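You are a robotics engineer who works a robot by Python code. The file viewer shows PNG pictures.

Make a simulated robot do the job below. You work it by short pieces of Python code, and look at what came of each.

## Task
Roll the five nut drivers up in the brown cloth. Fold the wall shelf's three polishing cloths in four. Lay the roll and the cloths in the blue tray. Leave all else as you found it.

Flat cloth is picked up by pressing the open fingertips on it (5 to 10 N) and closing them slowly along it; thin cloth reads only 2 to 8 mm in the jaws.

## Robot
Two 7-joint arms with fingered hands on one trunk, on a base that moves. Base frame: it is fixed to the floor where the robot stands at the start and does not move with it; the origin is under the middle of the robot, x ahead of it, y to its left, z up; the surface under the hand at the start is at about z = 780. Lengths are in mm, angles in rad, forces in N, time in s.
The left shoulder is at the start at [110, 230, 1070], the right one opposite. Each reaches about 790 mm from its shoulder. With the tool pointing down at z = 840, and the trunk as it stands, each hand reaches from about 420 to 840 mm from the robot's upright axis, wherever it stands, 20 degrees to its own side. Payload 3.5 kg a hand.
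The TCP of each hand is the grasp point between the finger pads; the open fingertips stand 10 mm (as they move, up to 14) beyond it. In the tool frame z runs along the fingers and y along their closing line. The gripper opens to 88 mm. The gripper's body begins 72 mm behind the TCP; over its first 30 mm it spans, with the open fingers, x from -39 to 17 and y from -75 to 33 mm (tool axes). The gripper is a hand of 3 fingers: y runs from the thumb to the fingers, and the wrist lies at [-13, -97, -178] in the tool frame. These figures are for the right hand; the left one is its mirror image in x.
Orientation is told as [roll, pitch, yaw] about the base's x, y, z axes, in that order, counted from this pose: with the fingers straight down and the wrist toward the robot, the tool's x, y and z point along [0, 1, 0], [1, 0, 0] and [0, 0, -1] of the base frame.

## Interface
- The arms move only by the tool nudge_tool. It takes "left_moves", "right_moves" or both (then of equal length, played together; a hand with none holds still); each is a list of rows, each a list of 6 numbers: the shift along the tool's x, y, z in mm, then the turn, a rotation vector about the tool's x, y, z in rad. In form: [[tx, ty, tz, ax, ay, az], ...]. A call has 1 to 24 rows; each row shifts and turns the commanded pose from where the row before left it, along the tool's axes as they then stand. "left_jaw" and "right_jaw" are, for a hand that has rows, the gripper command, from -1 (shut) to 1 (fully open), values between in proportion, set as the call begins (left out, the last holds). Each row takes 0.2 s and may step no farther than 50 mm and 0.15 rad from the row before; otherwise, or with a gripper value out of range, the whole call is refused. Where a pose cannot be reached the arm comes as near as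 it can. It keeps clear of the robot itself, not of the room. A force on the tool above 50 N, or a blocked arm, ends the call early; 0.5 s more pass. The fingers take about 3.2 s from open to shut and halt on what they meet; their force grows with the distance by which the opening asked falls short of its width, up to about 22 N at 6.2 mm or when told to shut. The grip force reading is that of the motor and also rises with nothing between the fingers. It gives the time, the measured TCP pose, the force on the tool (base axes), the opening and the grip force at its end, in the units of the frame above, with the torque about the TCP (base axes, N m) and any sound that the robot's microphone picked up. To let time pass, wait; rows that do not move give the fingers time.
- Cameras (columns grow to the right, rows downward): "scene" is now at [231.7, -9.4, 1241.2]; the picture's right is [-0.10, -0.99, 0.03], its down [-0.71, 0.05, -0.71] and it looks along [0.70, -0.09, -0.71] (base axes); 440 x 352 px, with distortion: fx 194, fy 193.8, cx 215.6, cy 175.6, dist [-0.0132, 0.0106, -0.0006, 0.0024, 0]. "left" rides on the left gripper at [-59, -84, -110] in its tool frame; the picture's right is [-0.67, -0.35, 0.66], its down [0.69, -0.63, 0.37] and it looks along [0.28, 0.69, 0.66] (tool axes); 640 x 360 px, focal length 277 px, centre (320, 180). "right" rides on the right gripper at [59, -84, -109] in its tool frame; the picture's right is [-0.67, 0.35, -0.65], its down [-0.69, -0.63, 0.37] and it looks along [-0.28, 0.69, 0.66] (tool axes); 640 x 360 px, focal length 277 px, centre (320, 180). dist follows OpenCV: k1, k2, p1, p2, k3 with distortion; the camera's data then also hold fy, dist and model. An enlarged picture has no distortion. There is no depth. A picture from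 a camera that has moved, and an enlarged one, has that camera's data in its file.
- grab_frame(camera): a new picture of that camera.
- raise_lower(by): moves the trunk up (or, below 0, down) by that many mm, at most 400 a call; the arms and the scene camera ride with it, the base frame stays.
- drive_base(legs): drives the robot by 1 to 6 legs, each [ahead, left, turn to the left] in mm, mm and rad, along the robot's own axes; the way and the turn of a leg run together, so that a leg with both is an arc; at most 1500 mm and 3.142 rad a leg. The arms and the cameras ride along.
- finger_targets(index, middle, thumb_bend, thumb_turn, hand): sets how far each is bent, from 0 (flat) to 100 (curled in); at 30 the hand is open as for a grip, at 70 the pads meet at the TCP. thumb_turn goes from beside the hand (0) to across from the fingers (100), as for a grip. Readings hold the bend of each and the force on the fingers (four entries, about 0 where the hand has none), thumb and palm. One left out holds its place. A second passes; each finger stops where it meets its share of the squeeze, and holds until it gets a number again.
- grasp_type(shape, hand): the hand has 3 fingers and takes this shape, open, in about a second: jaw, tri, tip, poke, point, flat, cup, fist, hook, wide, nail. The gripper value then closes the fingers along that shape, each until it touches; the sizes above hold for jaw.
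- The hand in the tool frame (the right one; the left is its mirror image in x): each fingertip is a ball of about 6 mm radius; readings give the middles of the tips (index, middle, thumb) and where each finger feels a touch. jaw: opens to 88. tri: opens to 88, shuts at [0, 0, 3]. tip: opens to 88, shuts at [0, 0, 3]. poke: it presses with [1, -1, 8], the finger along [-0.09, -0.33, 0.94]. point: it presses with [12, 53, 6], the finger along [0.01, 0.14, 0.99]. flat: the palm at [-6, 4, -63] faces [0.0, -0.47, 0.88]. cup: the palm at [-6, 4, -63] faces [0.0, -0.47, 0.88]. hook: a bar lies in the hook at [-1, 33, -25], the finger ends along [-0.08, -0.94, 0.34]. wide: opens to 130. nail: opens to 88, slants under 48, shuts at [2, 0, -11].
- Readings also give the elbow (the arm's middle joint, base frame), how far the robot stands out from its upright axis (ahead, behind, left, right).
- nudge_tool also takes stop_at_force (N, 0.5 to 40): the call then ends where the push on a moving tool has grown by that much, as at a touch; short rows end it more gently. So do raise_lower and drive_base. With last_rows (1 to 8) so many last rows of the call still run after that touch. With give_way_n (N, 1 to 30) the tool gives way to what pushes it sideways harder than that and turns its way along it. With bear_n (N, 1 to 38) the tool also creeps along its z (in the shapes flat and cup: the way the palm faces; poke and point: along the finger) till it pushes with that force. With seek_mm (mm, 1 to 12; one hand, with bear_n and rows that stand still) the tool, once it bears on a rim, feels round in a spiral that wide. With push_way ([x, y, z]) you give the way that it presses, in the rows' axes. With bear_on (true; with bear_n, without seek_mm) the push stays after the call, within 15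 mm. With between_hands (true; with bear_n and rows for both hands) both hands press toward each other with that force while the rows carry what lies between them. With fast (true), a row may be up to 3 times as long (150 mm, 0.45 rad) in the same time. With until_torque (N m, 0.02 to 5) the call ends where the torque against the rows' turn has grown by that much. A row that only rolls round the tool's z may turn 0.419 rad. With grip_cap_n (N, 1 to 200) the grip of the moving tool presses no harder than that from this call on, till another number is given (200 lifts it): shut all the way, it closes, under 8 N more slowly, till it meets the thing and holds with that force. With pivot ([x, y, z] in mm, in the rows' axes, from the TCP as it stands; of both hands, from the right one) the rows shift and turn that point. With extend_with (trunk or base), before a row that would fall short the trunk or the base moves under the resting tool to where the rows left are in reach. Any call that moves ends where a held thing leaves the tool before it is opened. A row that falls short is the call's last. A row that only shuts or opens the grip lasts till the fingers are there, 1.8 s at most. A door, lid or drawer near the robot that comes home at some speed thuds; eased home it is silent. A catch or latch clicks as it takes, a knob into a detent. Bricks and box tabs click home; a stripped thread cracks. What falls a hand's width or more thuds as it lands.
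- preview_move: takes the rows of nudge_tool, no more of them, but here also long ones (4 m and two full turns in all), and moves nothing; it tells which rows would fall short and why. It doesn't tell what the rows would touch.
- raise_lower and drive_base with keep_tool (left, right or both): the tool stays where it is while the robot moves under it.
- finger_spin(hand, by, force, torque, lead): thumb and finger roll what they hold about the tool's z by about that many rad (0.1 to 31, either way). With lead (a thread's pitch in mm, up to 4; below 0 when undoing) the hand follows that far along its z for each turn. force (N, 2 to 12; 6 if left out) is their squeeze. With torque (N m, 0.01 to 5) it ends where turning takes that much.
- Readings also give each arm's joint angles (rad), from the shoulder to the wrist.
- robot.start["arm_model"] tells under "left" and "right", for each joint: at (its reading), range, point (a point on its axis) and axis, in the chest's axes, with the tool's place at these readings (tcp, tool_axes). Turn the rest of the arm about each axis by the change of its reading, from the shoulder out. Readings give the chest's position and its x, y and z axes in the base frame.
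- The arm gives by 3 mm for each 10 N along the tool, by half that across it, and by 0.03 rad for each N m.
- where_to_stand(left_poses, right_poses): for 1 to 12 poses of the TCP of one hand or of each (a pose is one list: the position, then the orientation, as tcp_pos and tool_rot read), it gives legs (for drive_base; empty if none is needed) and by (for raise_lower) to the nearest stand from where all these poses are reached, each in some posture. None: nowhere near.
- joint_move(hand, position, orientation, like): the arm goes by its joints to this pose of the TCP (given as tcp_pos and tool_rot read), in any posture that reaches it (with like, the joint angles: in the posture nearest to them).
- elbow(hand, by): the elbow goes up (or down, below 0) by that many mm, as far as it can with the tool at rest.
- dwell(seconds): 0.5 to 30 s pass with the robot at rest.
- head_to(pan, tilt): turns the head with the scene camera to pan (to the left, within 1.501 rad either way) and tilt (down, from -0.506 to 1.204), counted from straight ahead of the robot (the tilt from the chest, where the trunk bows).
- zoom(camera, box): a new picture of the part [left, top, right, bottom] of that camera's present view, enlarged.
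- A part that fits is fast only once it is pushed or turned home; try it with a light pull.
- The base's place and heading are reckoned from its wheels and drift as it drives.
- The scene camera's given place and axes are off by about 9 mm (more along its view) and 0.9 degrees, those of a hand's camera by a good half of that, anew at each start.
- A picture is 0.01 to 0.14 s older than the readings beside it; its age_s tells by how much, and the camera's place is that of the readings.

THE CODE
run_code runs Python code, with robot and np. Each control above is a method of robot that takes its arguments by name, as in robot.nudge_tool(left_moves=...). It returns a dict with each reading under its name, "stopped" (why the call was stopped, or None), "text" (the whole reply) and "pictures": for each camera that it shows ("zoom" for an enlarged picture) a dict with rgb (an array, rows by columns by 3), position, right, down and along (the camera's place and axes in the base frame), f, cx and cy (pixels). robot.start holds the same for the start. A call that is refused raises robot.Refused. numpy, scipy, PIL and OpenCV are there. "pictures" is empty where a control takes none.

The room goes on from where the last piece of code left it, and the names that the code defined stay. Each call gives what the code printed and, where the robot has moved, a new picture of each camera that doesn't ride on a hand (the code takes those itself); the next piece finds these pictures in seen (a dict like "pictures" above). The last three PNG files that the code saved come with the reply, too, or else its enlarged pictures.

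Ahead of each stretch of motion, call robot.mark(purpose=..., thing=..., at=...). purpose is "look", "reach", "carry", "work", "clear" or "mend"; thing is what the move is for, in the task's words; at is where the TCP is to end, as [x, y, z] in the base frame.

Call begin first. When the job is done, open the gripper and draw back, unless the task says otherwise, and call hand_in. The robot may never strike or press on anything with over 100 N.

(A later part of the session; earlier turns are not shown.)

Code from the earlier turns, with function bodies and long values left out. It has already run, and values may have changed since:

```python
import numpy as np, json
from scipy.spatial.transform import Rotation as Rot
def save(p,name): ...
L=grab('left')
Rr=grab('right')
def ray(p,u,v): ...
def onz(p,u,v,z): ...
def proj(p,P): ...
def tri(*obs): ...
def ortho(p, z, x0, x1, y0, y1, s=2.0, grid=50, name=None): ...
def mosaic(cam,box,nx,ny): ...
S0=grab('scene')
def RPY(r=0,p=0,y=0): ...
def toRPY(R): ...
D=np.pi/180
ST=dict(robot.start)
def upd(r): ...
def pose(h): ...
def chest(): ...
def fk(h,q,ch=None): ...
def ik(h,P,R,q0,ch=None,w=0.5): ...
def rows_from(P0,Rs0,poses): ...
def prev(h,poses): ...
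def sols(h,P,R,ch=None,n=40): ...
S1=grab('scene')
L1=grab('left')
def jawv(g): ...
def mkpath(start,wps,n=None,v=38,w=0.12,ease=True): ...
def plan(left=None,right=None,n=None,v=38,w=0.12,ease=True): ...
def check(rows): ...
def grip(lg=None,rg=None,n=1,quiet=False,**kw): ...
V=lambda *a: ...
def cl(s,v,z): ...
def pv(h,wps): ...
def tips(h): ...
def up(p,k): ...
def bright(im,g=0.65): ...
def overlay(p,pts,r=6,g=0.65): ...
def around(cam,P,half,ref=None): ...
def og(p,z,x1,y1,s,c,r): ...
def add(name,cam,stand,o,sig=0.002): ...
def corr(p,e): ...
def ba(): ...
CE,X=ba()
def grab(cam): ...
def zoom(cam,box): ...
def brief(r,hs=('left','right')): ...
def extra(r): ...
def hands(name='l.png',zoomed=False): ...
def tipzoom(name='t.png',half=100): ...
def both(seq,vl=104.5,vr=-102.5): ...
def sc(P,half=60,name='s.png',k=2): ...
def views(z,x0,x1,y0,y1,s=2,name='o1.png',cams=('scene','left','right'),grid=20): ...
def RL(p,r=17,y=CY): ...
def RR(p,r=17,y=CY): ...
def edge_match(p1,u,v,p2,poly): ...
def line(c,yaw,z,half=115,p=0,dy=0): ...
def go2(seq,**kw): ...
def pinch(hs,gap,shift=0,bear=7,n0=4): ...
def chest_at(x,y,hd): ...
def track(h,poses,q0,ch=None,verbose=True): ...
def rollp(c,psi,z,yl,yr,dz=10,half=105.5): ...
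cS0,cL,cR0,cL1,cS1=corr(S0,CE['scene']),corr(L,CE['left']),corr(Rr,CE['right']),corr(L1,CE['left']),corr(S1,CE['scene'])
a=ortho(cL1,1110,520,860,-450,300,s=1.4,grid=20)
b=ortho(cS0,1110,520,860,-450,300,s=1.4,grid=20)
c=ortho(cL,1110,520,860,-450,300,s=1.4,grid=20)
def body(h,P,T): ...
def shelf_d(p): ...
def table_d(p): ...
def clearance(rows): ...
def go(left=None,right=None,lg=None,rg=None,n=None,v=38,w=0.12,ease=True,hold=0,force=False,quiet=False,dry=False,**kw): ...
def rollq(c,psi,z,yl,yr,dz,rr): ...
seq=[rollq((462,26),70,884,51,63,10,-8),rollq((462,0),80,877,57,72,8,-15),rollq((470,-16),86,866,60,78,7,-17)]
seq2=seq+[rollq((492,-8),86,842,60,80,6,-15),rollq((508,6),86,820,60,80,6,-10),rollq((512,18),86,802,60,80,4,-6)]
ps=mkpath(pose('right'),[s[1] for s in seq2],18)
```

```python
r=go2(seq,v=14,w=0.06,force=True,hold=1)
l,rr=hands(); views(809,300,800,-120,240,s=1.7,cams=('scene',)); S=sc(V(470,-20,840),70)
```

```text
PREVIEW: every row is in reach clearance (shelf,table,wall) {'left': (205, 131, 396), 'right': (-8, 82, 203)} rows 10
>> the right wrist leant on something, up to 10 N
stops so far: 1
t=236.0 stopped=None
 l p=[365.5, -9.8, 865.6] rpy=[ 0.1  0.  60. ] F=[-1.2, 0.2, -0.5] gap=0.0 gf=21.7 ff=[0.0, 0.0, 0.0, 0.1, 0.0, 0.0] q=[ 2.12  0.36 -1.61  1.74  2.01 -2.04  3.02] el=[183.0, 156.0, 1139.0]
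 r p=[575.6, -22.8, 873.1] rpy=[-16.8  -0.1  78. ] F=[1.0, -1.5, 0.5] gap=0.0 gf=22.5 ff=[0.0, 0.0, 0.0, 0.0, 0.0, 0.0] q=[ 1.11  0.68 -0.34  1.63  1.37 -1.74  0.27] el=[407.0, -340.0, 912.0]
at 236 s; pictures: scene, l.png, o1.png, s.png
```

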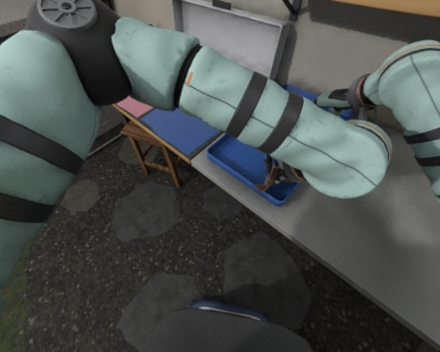

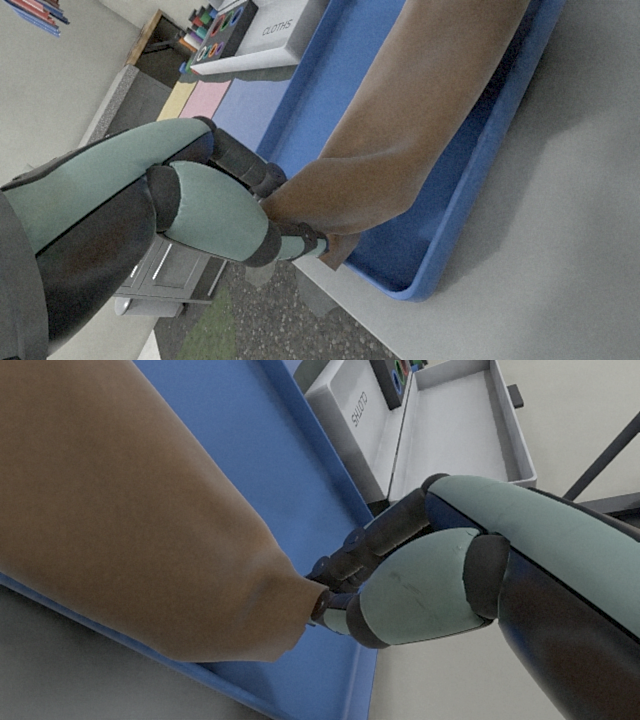

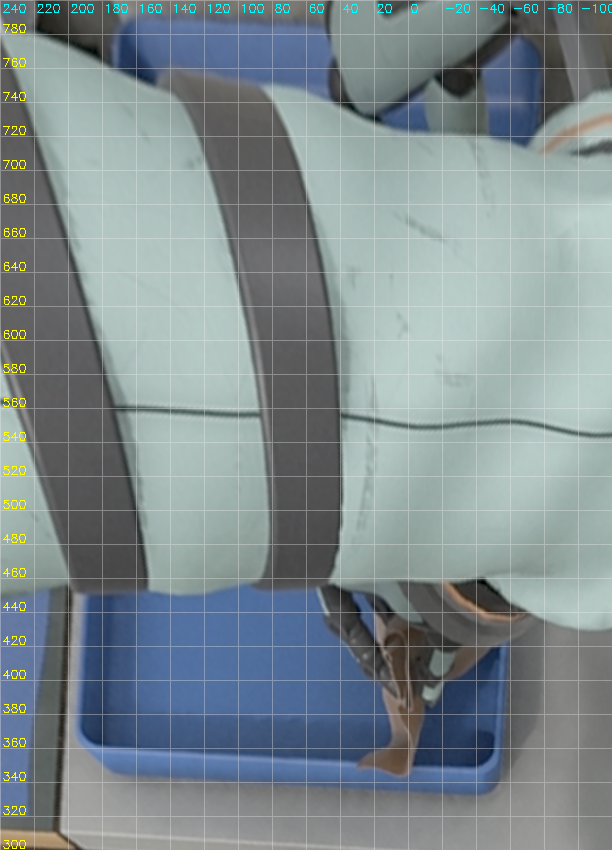

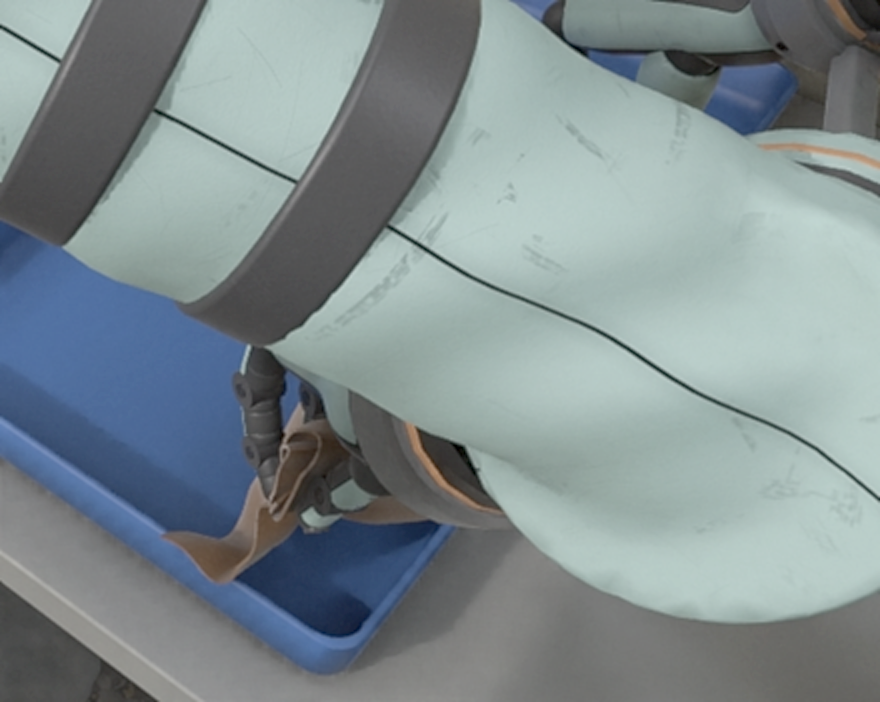

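```python
seq3=[rollq((496,-12),86,850,59,80,6,-16),rollq((510,2),86,832,58,80,6,-13),rollq((515,18),86,814,58,80,5,-10),rollq((516,30),86,800,58,80,3,-8)]
r=go2(seq3,v=10,w=0.06,hold=1)
l,rr=hands(); S=sc(V(440,20,800),70)
```

```text
PREVIEW: every row is in reach clearance (shelf,table,wall) {'left': (185, 65, 366), 'right': (14, 68, 150)} rows 13
>> stops so far: 1
t=239.0 stopped=None
 l p=[410.4, 37.6, 801.1] rpy=[ 0.   0.1 58.4] F=[-1.5, -3.1, 2.4] gap=0.0 gf=21.9 ff=[0.0, 0.1, 0.1, 0.1, 0.1, 0.0] q=[ 1.91  0.37 -1.62  1.57  1.71 -1.92  2.78] el=[184.0, 180.0, 1074.0]
 r p=[621.3, 22.7, 803.3] rpy=[-8.3  0.2 80. ] F=[1.8, -1.4, 0.0] gap=0.0 gf=21.5 ff=[0.1, 0.0, 0.1, 0.0, 0.0, 0.1] q=[ 1.22  0.52 -0.34  1.09  1.34 -1.48 -0.1 ] el=[402.0, -280.0, 918.0]
at 239 s; pictures: scene, l.png, s.png
```

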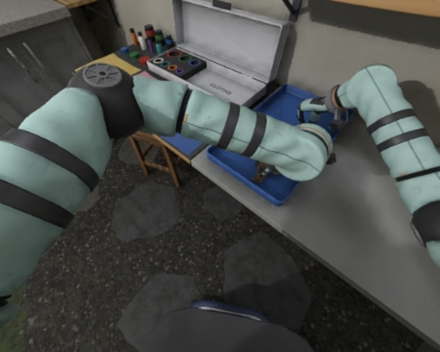

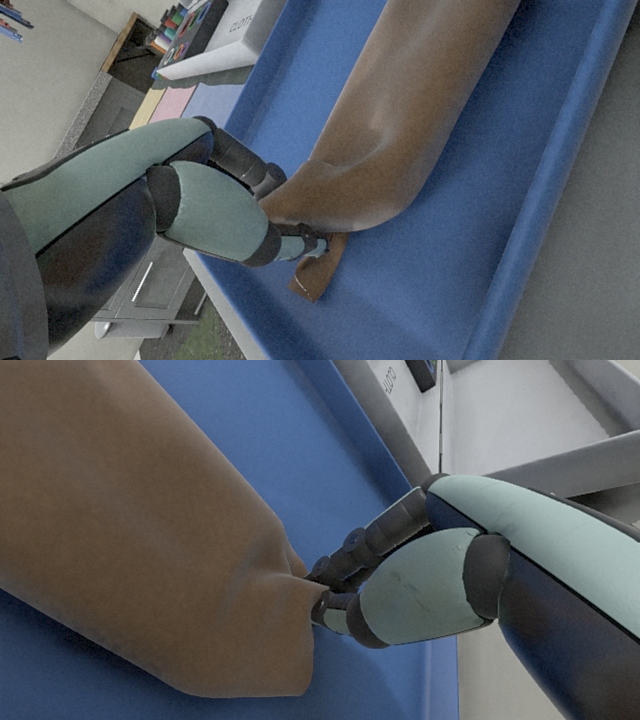

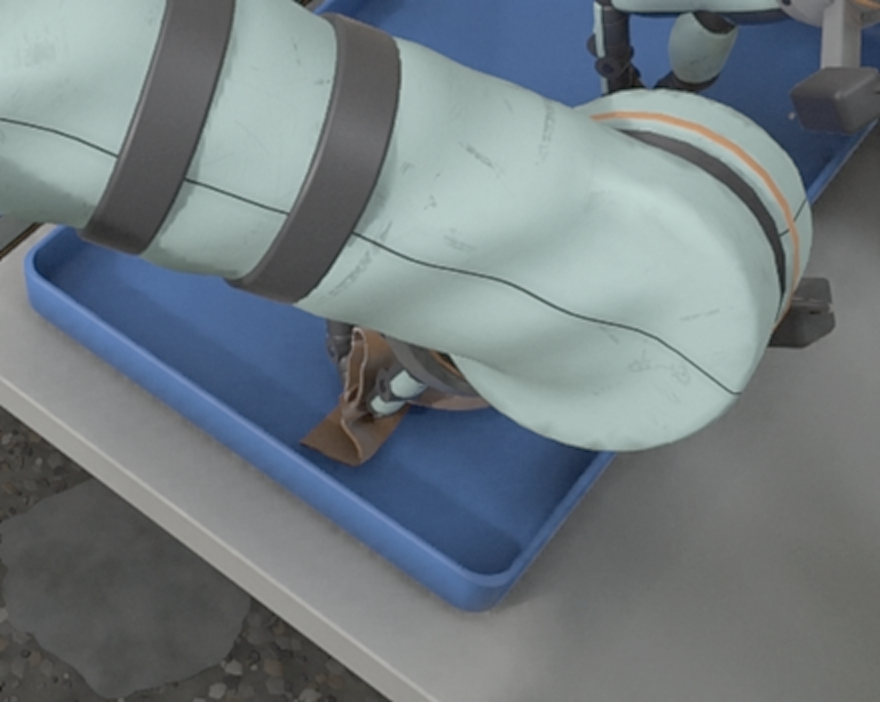

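```python
out=[rollq((506,24),86,826,58,80,5,-13),rollq((492,8),86,850,57,79,6,-18),rollq((488,-45),86,853,54,76,6,-19),rollq((488,-104),86,848,50,72,6,-19)]
go2(out,v=18,w=0.07,dry=True)
back=[rollq((488,-60),86,846,53,75,6,-19),rollq((490,-20),86,847,56,78,6,-18),rollq((503,6),86,832,58,80,6,-14),rollq((514,22),86,812,58,80,5,-10),rollq((516,28),86,800,58,80,3,-8)]
go2(out+back,v=18,w=0.07,dry=True)
```

```text
PREVIEW: every row is in reach clearance (shelf,table,wall) {'left': (192, 73, 368), 'right': (23, 66, 154)} rows 12
PREVIEW: every row is in reach clearance (shelf,table,wall) {'left': (190, 65, 366), 'right': (23, 66, 149)} rows 21
at 239 s; pictures: scene
```

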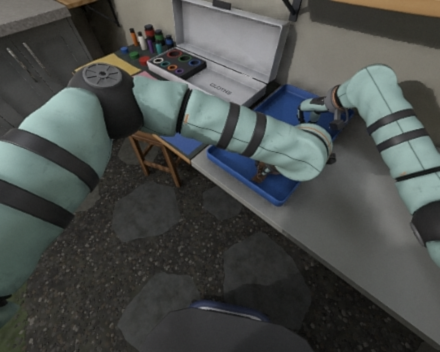

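```python
robot.mark(purpose='mend',thing='the roll',at=[383,-97,848])
r=go2(out,v=16,w=0.07,hold=1)
l,rr=hands(); S=sc(V(440,-80,820),70)
```

```text
>> stops so far: 1
t=243.4 stopped=None
 l p=[382.3, -95.2, 847.0] rpy=[-0.2  0.2 49.8] F=[0.0, -0.1, -0.9] gap=0.0 gf=21.6 ff=[0.1, 0.0, 0.0, 0.0, 0.0, 0.0] q=[ 2.09  0.13 -1.55  1.56  1.91 -2.02  2.9 ] el=[203.0, 95.0, 1109.0]
 r p=[592.7, -111.6, 853.5] rpy=[-18.9   0.   72.1] F=[0.6, -0.9, -0.7] gap=0.0 gf=21.5 ff=[0.0, 0.0, 0.1, 0.0, 0.1, 0.0] q=[ 0.9   0.84 -0.22  1.78  1.36 -1.69  0.26] el=[391.0, -414.0, 898.0]
at 243 s; pictures: scene, l.png, s.png
```

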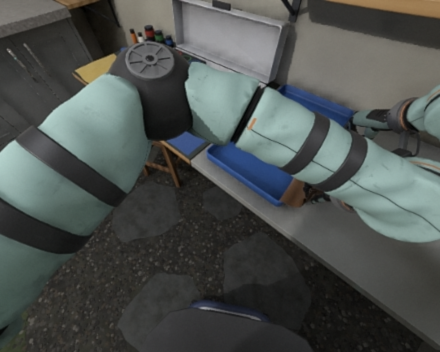

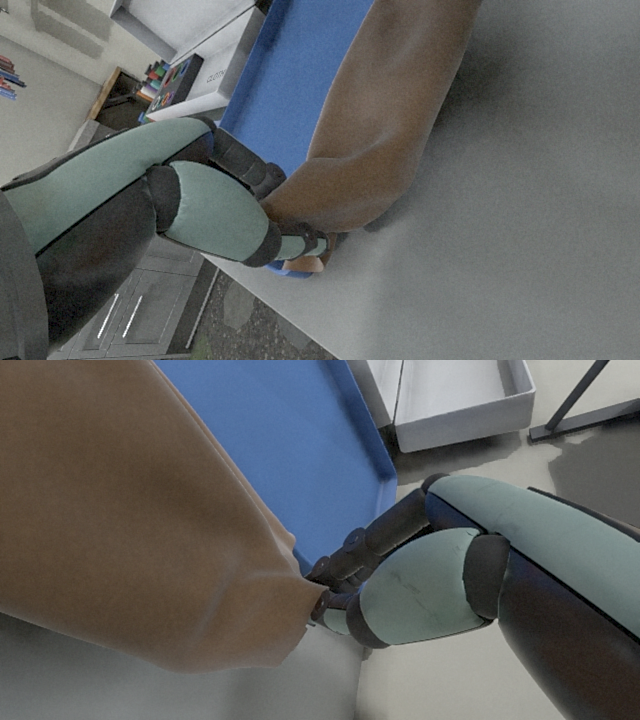

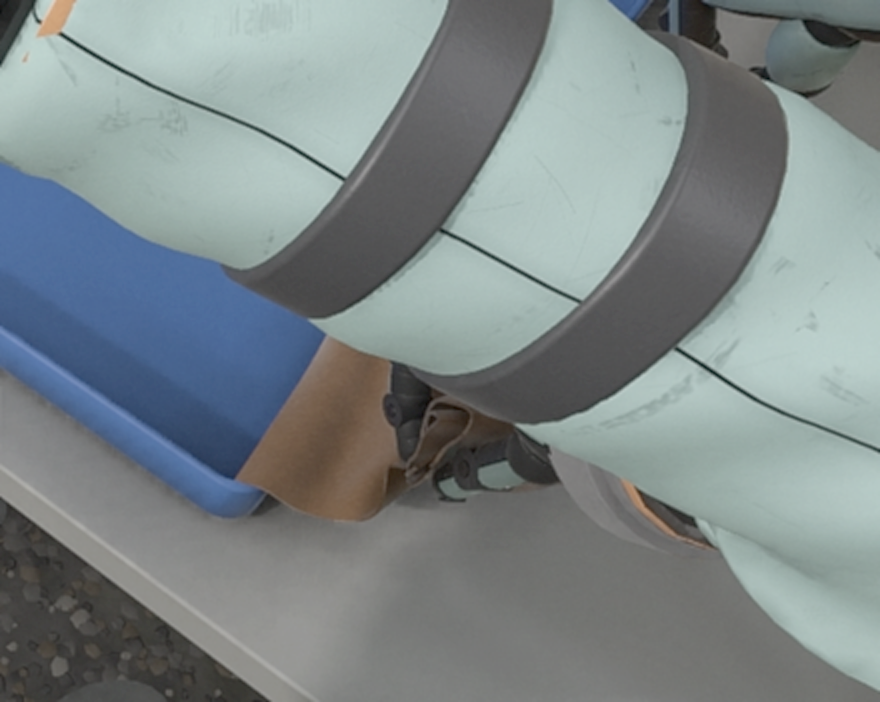

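```python
r=go2([rollq((466,-146),86,866,48,70,6,-20)],v=14,w=0.07,hold=2)
l,rr=hands(); a=around('left',V(370,-125,820),110); save(bright(a['rgb']),'a.png'); S=sc(V(400,-120,820),50)
```

```text
>> left_mean force: [0.45, -0.82, -1.02]
right_mean force: [-0.76, -0.38, -0.07]
stops so far: 1
t=245.5 stopped=None
 l p=[360.3, -139.1, 865.6] rpy=[ 0.1 -0.2 48.1] F=[0.5, -0.8, -1.1] gap=0.0 gf=21.3 ff=[0.0, 0.0, 0.0, 0.1, 0.0, 0.0] q=[ 2.1   0.04 -1.45  1.55  2.   -2.21  3.03] el=[206.0, 67.0, 1104.0]
 r p=[571.4, -153.7, 872.2] rpy=[-19.9  -0.1  69.8] F=[-0.7, -0.1, -0.3] gap=0.0 gf=22.1 ff=[0.0, 0.1, 0.0, 0.0, 0.0, 0.1] q=[ 0.8   0.96 -0.15  1.96  1.44 -1.74  0.38] el=[382.0, -457.0, 908.0]
at 246 s; pictures: scene, l.png, a.png, s.png
```

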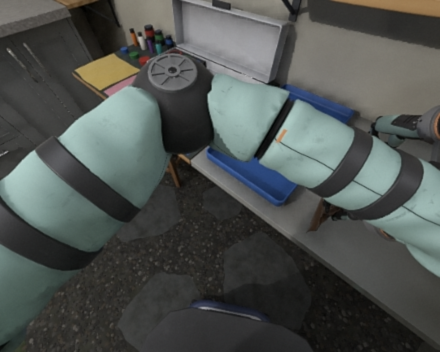

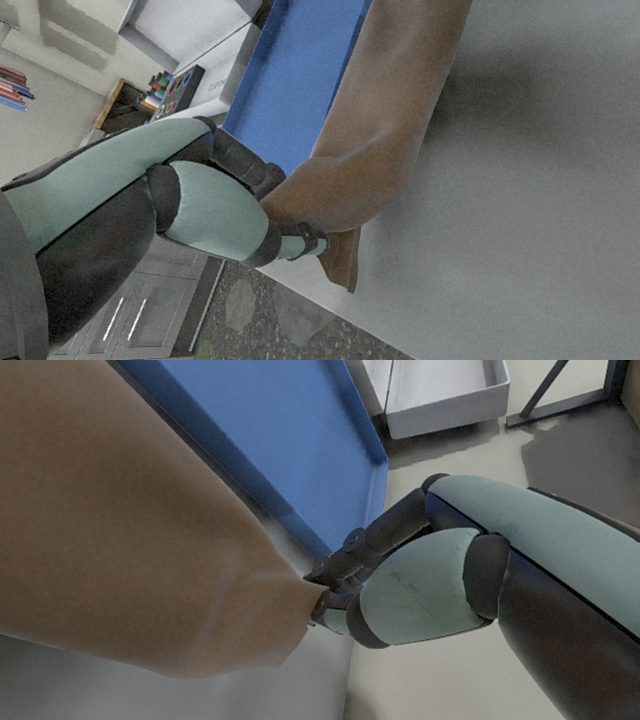

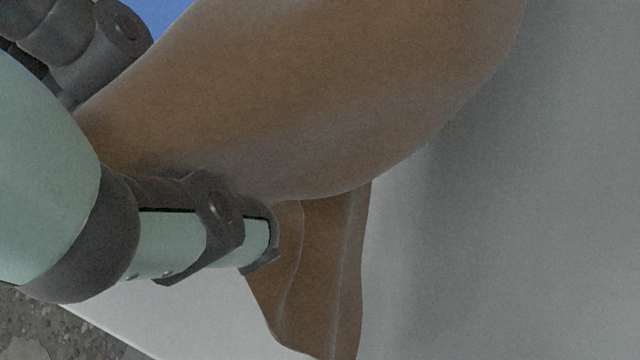

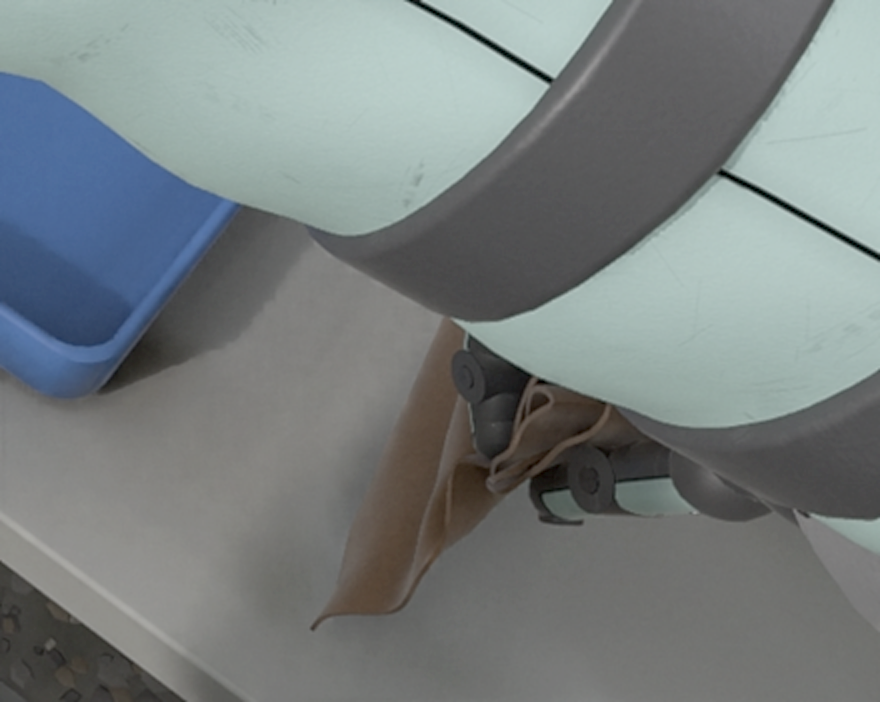

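```python
robot.mark(purpose='carry',thing='the roll',at=[410,42,800])
back=[rollq((474,-80),86,862,52,74,6,-20),rollq((484,-35),86,855,55,77,6,-19),rollq((497,0),86,846,57,79,6,-17),rollq((510,20),86,822,58,80,5,-12),rollq((516,35),86,800,58,80,3,-8)]
r=go2(back,v=14,w=0.07,hold=1)
l,rr=hands(); S=sc(V(440,20,800),60)
```

```text
>> stops so far: 1
t=250.4 stopped=None
 l p=[411.4, 42.2, 801.1] rpy=[-0.2 -0.3 57.8] F=[-1.5, -2.4, 2.7] gap=0.0 gf=22.1 ff=[0.1, 0.0, 0.0, 0.1, 0.0, 0.0] q=[ 1.89  0.38 -1.61  1.57  1.68 -1.92  2.77] el=[182.0, 185.0, 1071.0]
 r p=[621.2, 28.5, 802.8] rpy=[-8.2  0.1 80.3] F=[0.6, -1.0, 1.7] gap=0.0 gf=22.2 ff=[0.0, 0.0, 0.0, 0.1, 0.0, 0.0] q=[ 1.24  0.5  -0.35  1.06  1.34 -1.46 -0.12] el=[401.0, -275.0, 922.0]
at 250 s; pictures: scene, l.png, s.png
```

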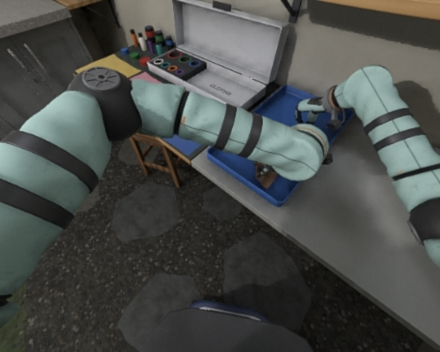

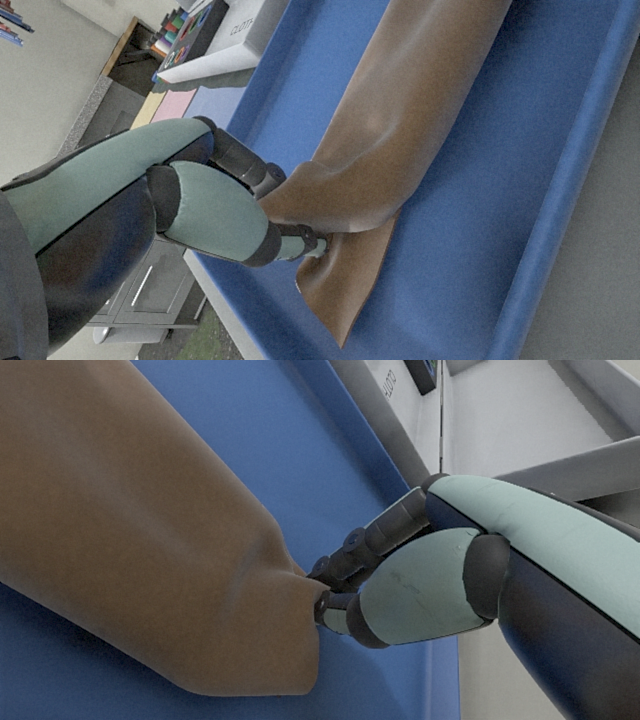

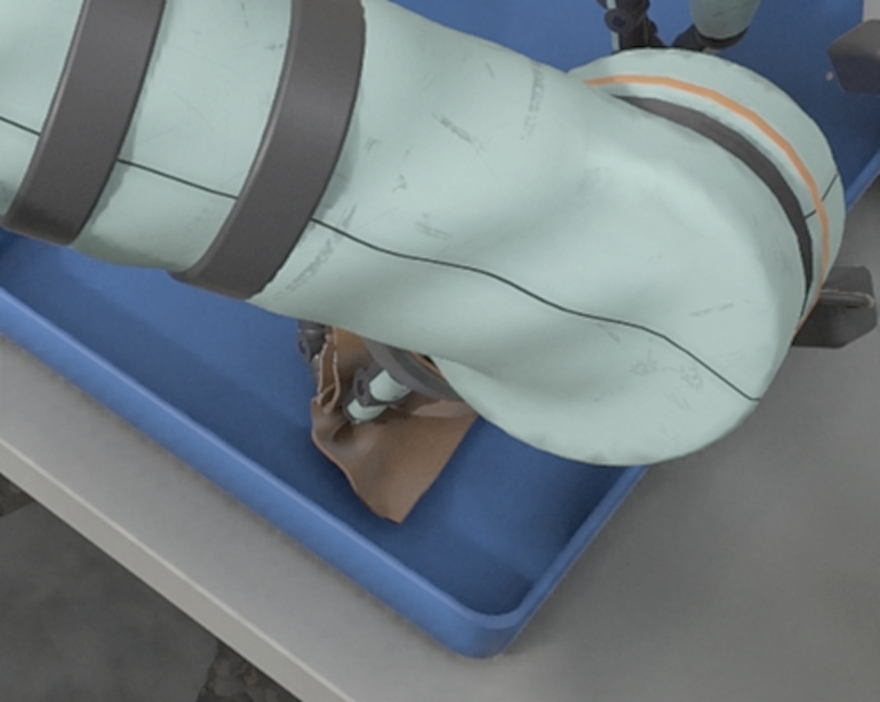

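```python
r=go2([rollq((517,17),85,801,58,80,2,-8)],n=4,quiet=True)
robot.mark(purpose='clear',thing='the roll',at=[380,100,900])
r=grip(lg=44,rg=44,quiet=True)
r=go(left=[(V(404,24,835),RPY(0,0,56*D)),(V(385,70,880),RPY(0,0,42*D)),(V(370,170,920),RPY(0,0,20*D))],right=[(V(624,7,832),RPY(-12*D,0,79*D)),(V(600,-50,852),RPY(-16*D,0,66*D)),(V(520,-170,870),RPY(-6*D,0,40*D))],v=26,w=0.1)
l,rr=hands(); S=sc(V(510,10,800),65); views(795,330,800,-120,240,s=1.8,cams=('scene',))
```

```text
>> left_mean force: [-0.92, -0.81, 2.16]
right_mean force: [0.85, -0.74, 0.76]
stops so far: 1
>> stops so far: 1
t=256.1 stopped=None
 l p=[368.8, 169.2, 920.0] rpy=[ 0.3  0.  20.4] F=[-0.2, -1.4, 1.3] gap=44.7 gf=0.0 ff=[0.0, 0.1, 0.1, 0.0, 0.1, 0.1] q=[ 1.75  1.03 -1.23  1.96  1.56 -1.58  1.68] el=[48.0, 327.1, 1095.0]
 r p=[519.6, -169.3, 870.8] rpy=[-6.1  0.2 40. ] F=[0.8, -2.3, -1.4] gap=43.9 gf=0.0 ff=[0.0, 0.0, 0.1, 0.1, 0.0, 0.0] q=[ 0.76  0.98 -0.16  2.15  1.49 -2.04  1.22] el=[376.0, -469.0, 908.0]
at 256 s; pictures: scene, l.png, s.png, o1.png
```

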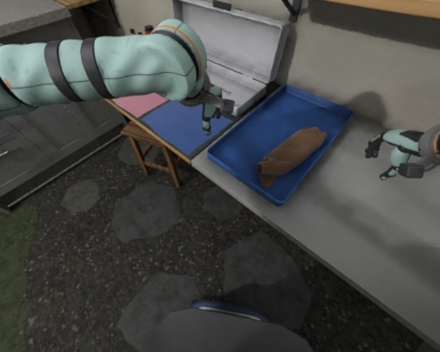

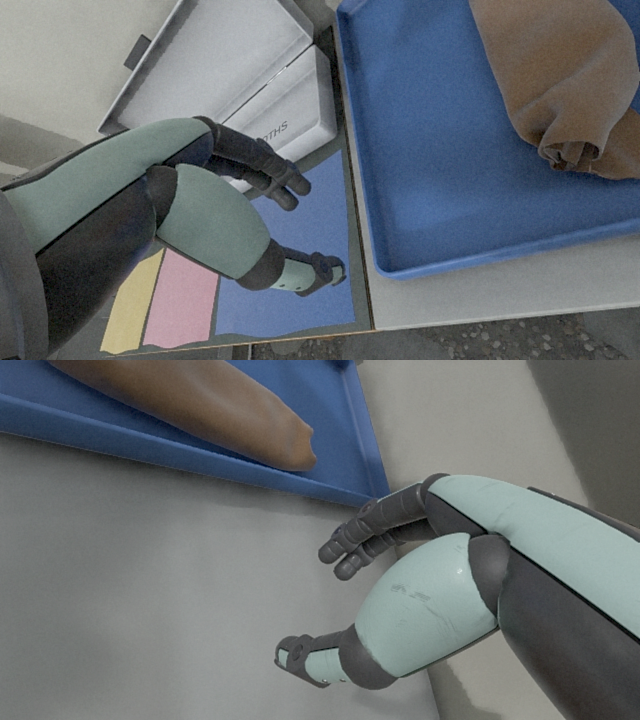

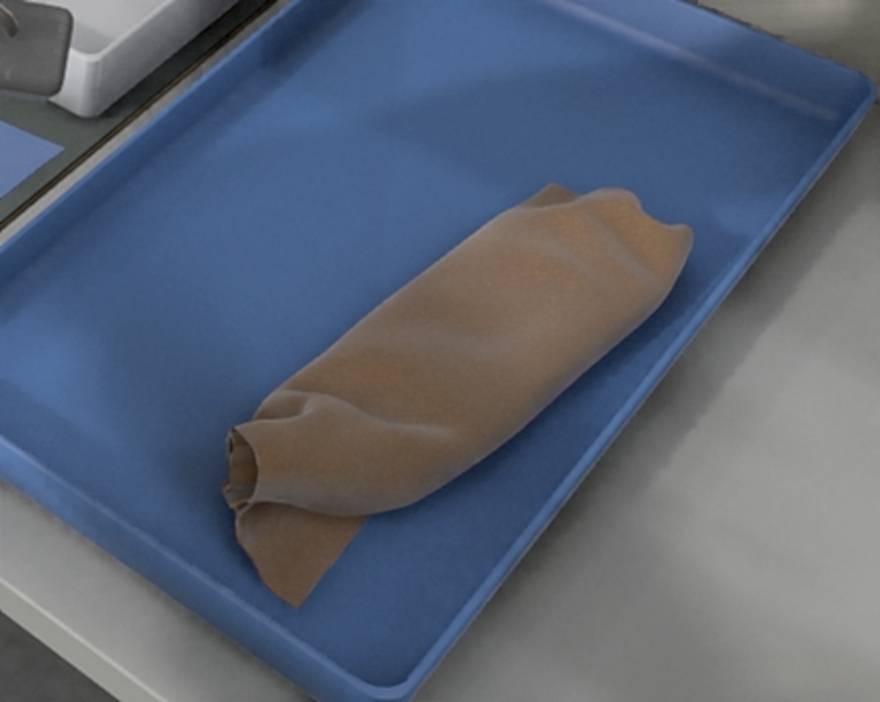

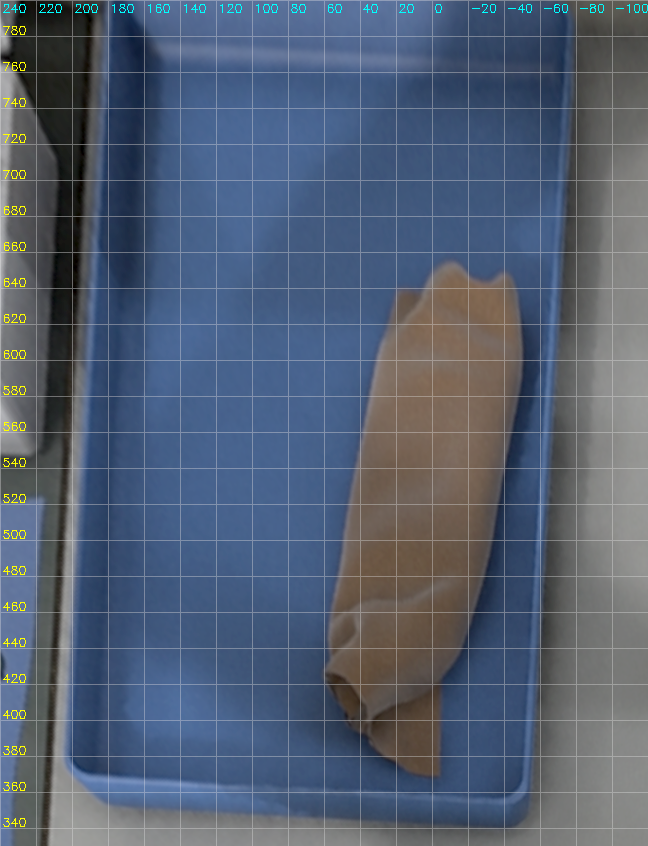

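```python
s1=up(around('scene',V(630,-5,795),37),2); s2=up(around('scene',V(410,30,795),37),2)
a=around('left',V(410,35,795),70); b=around('right',V(630,-20,795),70)
save(bright(np.hstack([s1['rgb'],s2['rgb']]),0.55),'a.png'); save(bright(np.hstack([a['rgb'],b['rgb']]),0.55),'b.png')
```

```text
at 256 s; pictures: a.png, b.png
```

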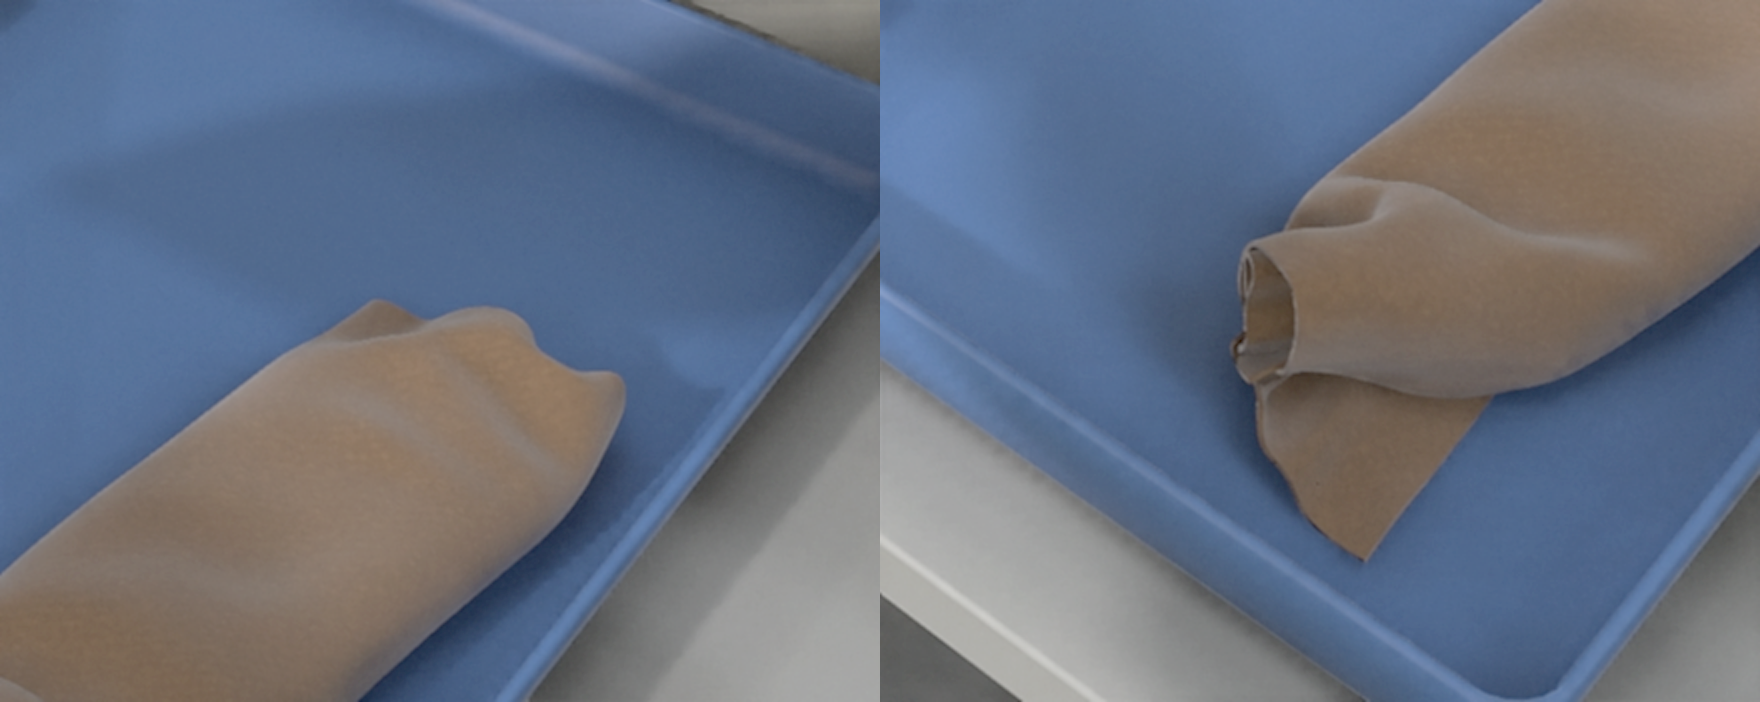

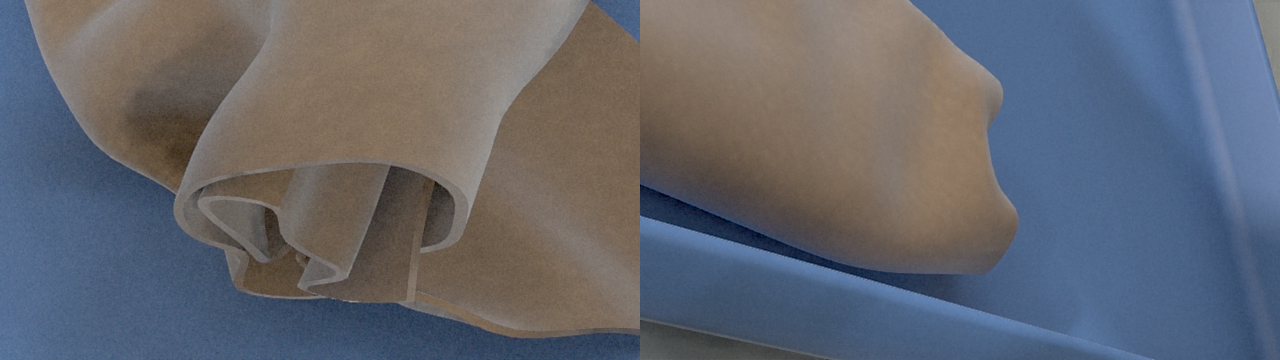

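```python
robot.mark(purpose='reach',thing='polishing cloths',at=[450,60,1230])
r=upd(robot.drive_base(legs=[[0,0,-33.3*D]])); print(r['stopped'],r['robot x, y, heading'])
r=go(left=[(V(440,60,990),RPY(0,0,-15*D))],right=[(V(430,-450,980),RPY(0,0,5*D))],v=36)
r=upd(robot.raise_lower(by=260)); print(r['text'])
r=upd(robot.head_to(pan=0.15,tilt=0.62)); print(r['head pan, tilt'])
l,rr=hands()
```

```text
None [-80.2, -199.4, -0.049]
>> stops so far: 1
t=260.9 stopped=None
 l p=[439.9, 60.7, 990.5] rpy=[ -0.2   0.2 -14.8] F=[-0.4, -1.0, 2.2] gap=44.7 gf=0.1 ff=[0.0, 0.0, 0.0, 0.0, 0.0, 0.1] q=[ 1.61  1.74 -1.03  2.17  1.9  -1.34  1.1 ] el=[149.0, 305.0, 1141.0]
 r p=[430.1, -450.5, 979.9] rpy=[-0.2 -0.1  4.9] F=[0.2, -2.2, 0.8] gap=43.9 gf=0.0 ff=[0.1, 0.0, 0.0, 0.0, 0.1, 0.1] q=[ 1.14  1.14 -0.29  2.15  1.9  -2.18  1.59] el=[203.0, -675.0, 1003.0]
clock: 264.6
left_tcp_pos: [440.5, 60.9, 1248.5]
left_tool_rot: [-0.003, 0.003, -0.26]
left_wrist_force: [-2.0, -1.2, 0.3]
left_moment: [0.03, -0.25, 0.17]
left_finger_gap: 44.7
left_grip_force: 0.0
left_shape: jaw
left_bend: [50.0, 50.0, 52.0, 100.0]
left_finger forces: [0.0, 0.0, 0.1, 0.0, 0.0, 0.0]
left_fingertips: [[-5.5, 27.8, 3.3], [10.2, 28.3, 4.0], [-0.7, -29.3, 3.0]]
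left_joint angles: [1.253, 1.398, -0.942, 1.869, 1.796, -1.403, 1.011]
left_elbow: [136.0, 286.0, 1379.0]
right_tcp_pos: [431.0, -450.7, 1238.5]
right_tool_rot: [-0.003, 0.002, 0.085]
right_wrist_force: [-1.4, -0.5, -0.7]
right_moment: [-0.15, -0.3, 0.01]
right_finger_gap: 43.9
right_grip_force: 0.0
right_shape: jaw
right_bend: [50.0, 50.0, 50.0, 100.0]
right_finger forces: [0.1, 0.1, 0.1, 0.0, 0.0, 0.1]
right_fingertips: [[5.0, 28.0, 2.8], [-9.3, 28.3, 2.9], [-0.1, -28.8, 2.7]]
right_joint angles: [1.222, 1.178, -0.846, 1.852, 1.682, -1.625, 1.278]
right_elbow: [135.0, -668.0, 1347.0]
trunk travel left (down, up): [-396.0, 59.0]
robot x, y, heading: [-80.2, -199.4, -0.047]
stands out: [580.0, 240.0, 560.0, 530.0]
chest position: [-99.9, -194.5, 1322.7]
chest axes: [[0.9987, -0.0497, -0.0126], [0.0497, 0.9988, -0.0002], [0.0126, -0.0004, 0.9999]]
head pan, tilt: [0.148, 0.719]
stops so far: 1
[0.148, 0.621]
at 266 s; pictures: scene, l.png
```

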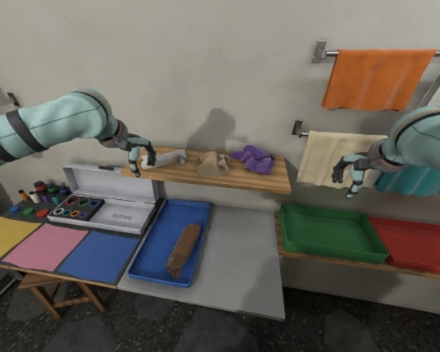

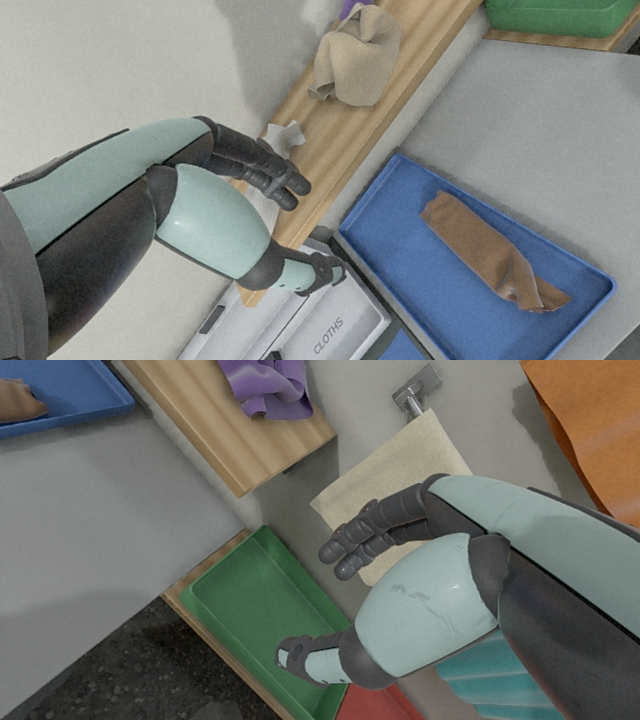

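```python
def extra(r):
    return '\n'.join(l for l in r['text'].split('\n') if l.split(':')[0] not in robot.start and 'joints allow' not in l and 'stops so far' not in l)
w1=up(around('scene',V(720,110,1140),37),2); t1=up(around('scene',V(690,-105,1140),37),2); p1=up(around('scene',V(720,-280,1140),37),2)
print(w1['position'])
save(bright(np.hstack([w1['rgb'][150:550],t1['rgb'][150:550]]),0.8),'a.png'); save(bright(p1['rgb'],0.7),'b.png')
t2=around('left',V(690,-105,1140),90); w2=around('left',V(740,50,1130),60); p2=around('right',V(720,-310,1140),80); p3=around('left',V(720,-230,1140),54)
save(bright(np.vstack([np.hstack([t2['rgb'],w2['rgb']]),np.hstack([p2['rgb'],p3['rgb']])]),0.75),'c.png')
```

```text
[  24.27 -178.08 1544.55]
at 266 s; pictures: a.png, b.png, c.png
```

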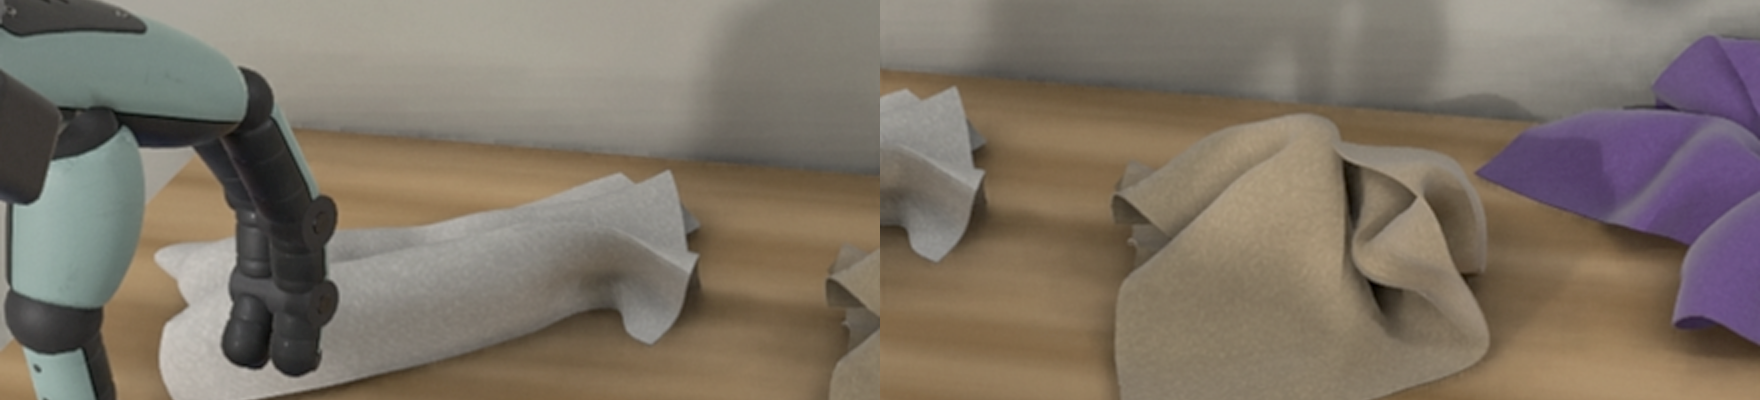

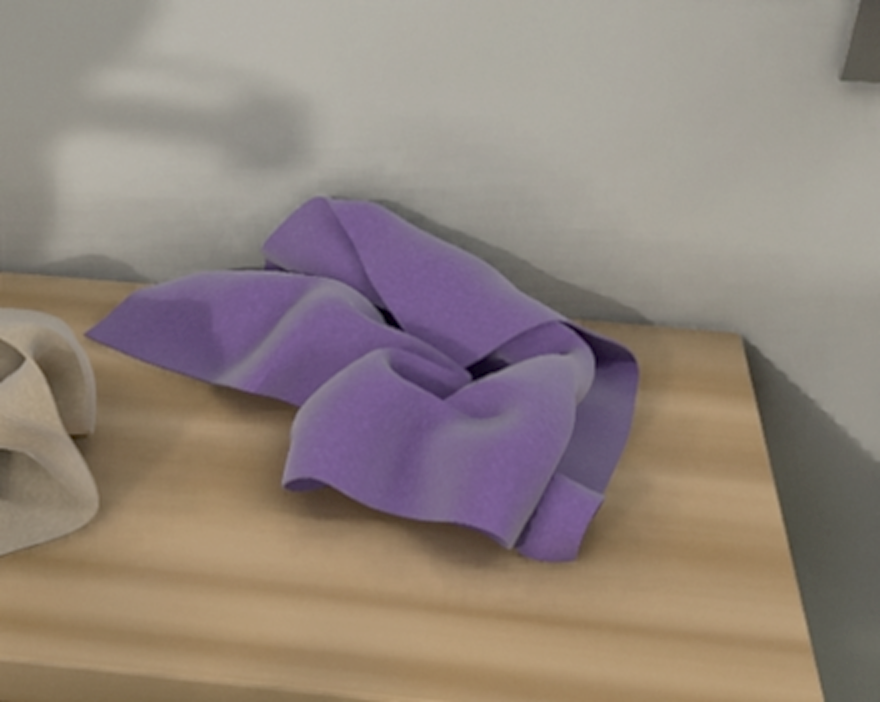

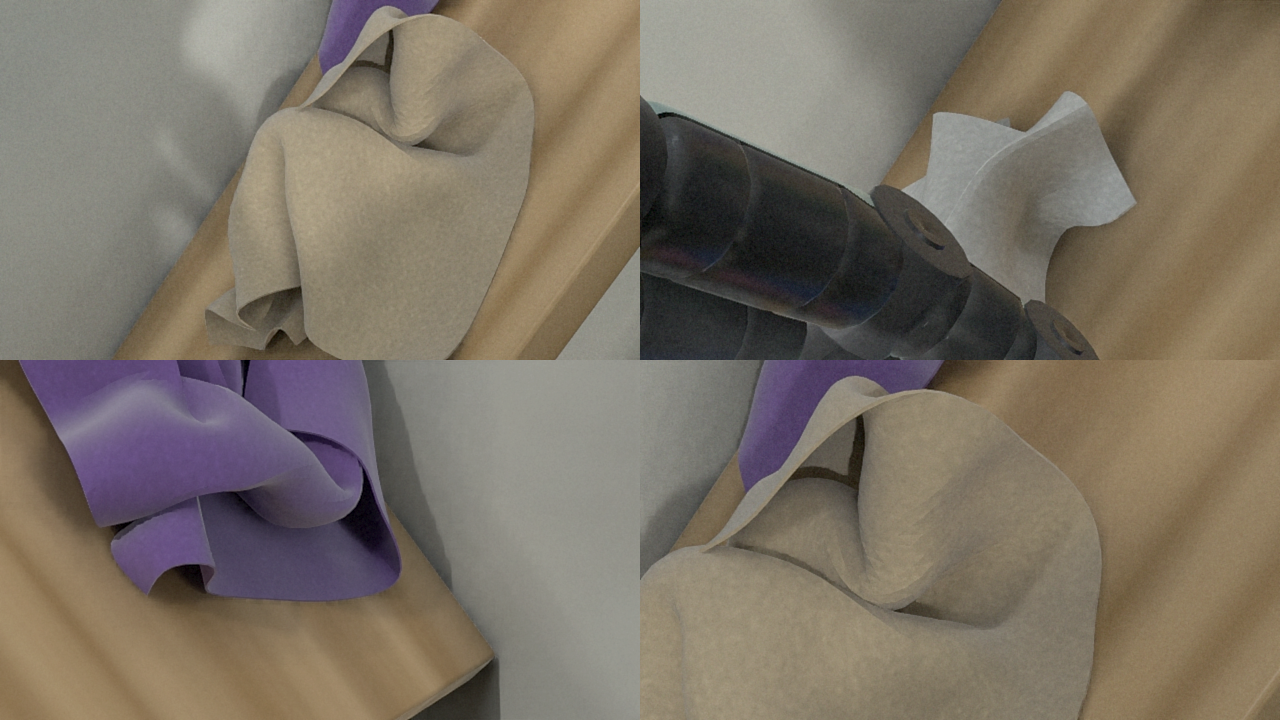

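```python
robot.mark(purpose='reach',thing='white polishing cloth',at=[640,200,1260])
r=go(left=[(V(500,215,1275),RPY(0,0,-25*D))],right=[(V(450,-420,1275),RPY(0,0,10*D))],v=36,quiet=True)
r=upd(robot.drive_base(legs=[[100,0,0]])); print(r['stopped'],r['robot x, y, heading']); print(brief(r))
l,rr=hands()
w1=up(around('scene',V(720,110,1140),37),2); w2=around('left',V(720,110,1140),170)
save(bright(w1['rgb'],0.9),'a.png'); save(bright(up(w2,2)['rgb'],0.9),'b.png')
```

```text
None [26.5, -203.2, -0.057]
t=269.9 stopped=None
 l p=[609.8, 207.9, 1274.1] rpy=[  0.1   0.2 -25.3] F=[-1.7, -2.2, 1.2] gap=44.7 gf=0.0 ff=[0.1, 0.1, 0.0, 0.1, 0.0, 0.0] q=[ 1.21  1.36 -0.81  1.21  2.14 -1.49  0.16] el=[244.0, 279.0, 1371.0]
 r p=[557.0, -425.9, 1272.9] rpy=[ 0.3  0.  10.1] F=[1.4, -1.2, -0.8] gap=43.9 gf=0.1 ff=[0.0, 0.0, 0.1, 0.0, 0.0, 0.1] q=[ 1.33  1.09 -0.84  1.73  1.76 -1.67  1.19] el=[262.0, -649.0, 1360.0]
at 270 s; pictures: scene, l.png, a.png, b.png
```

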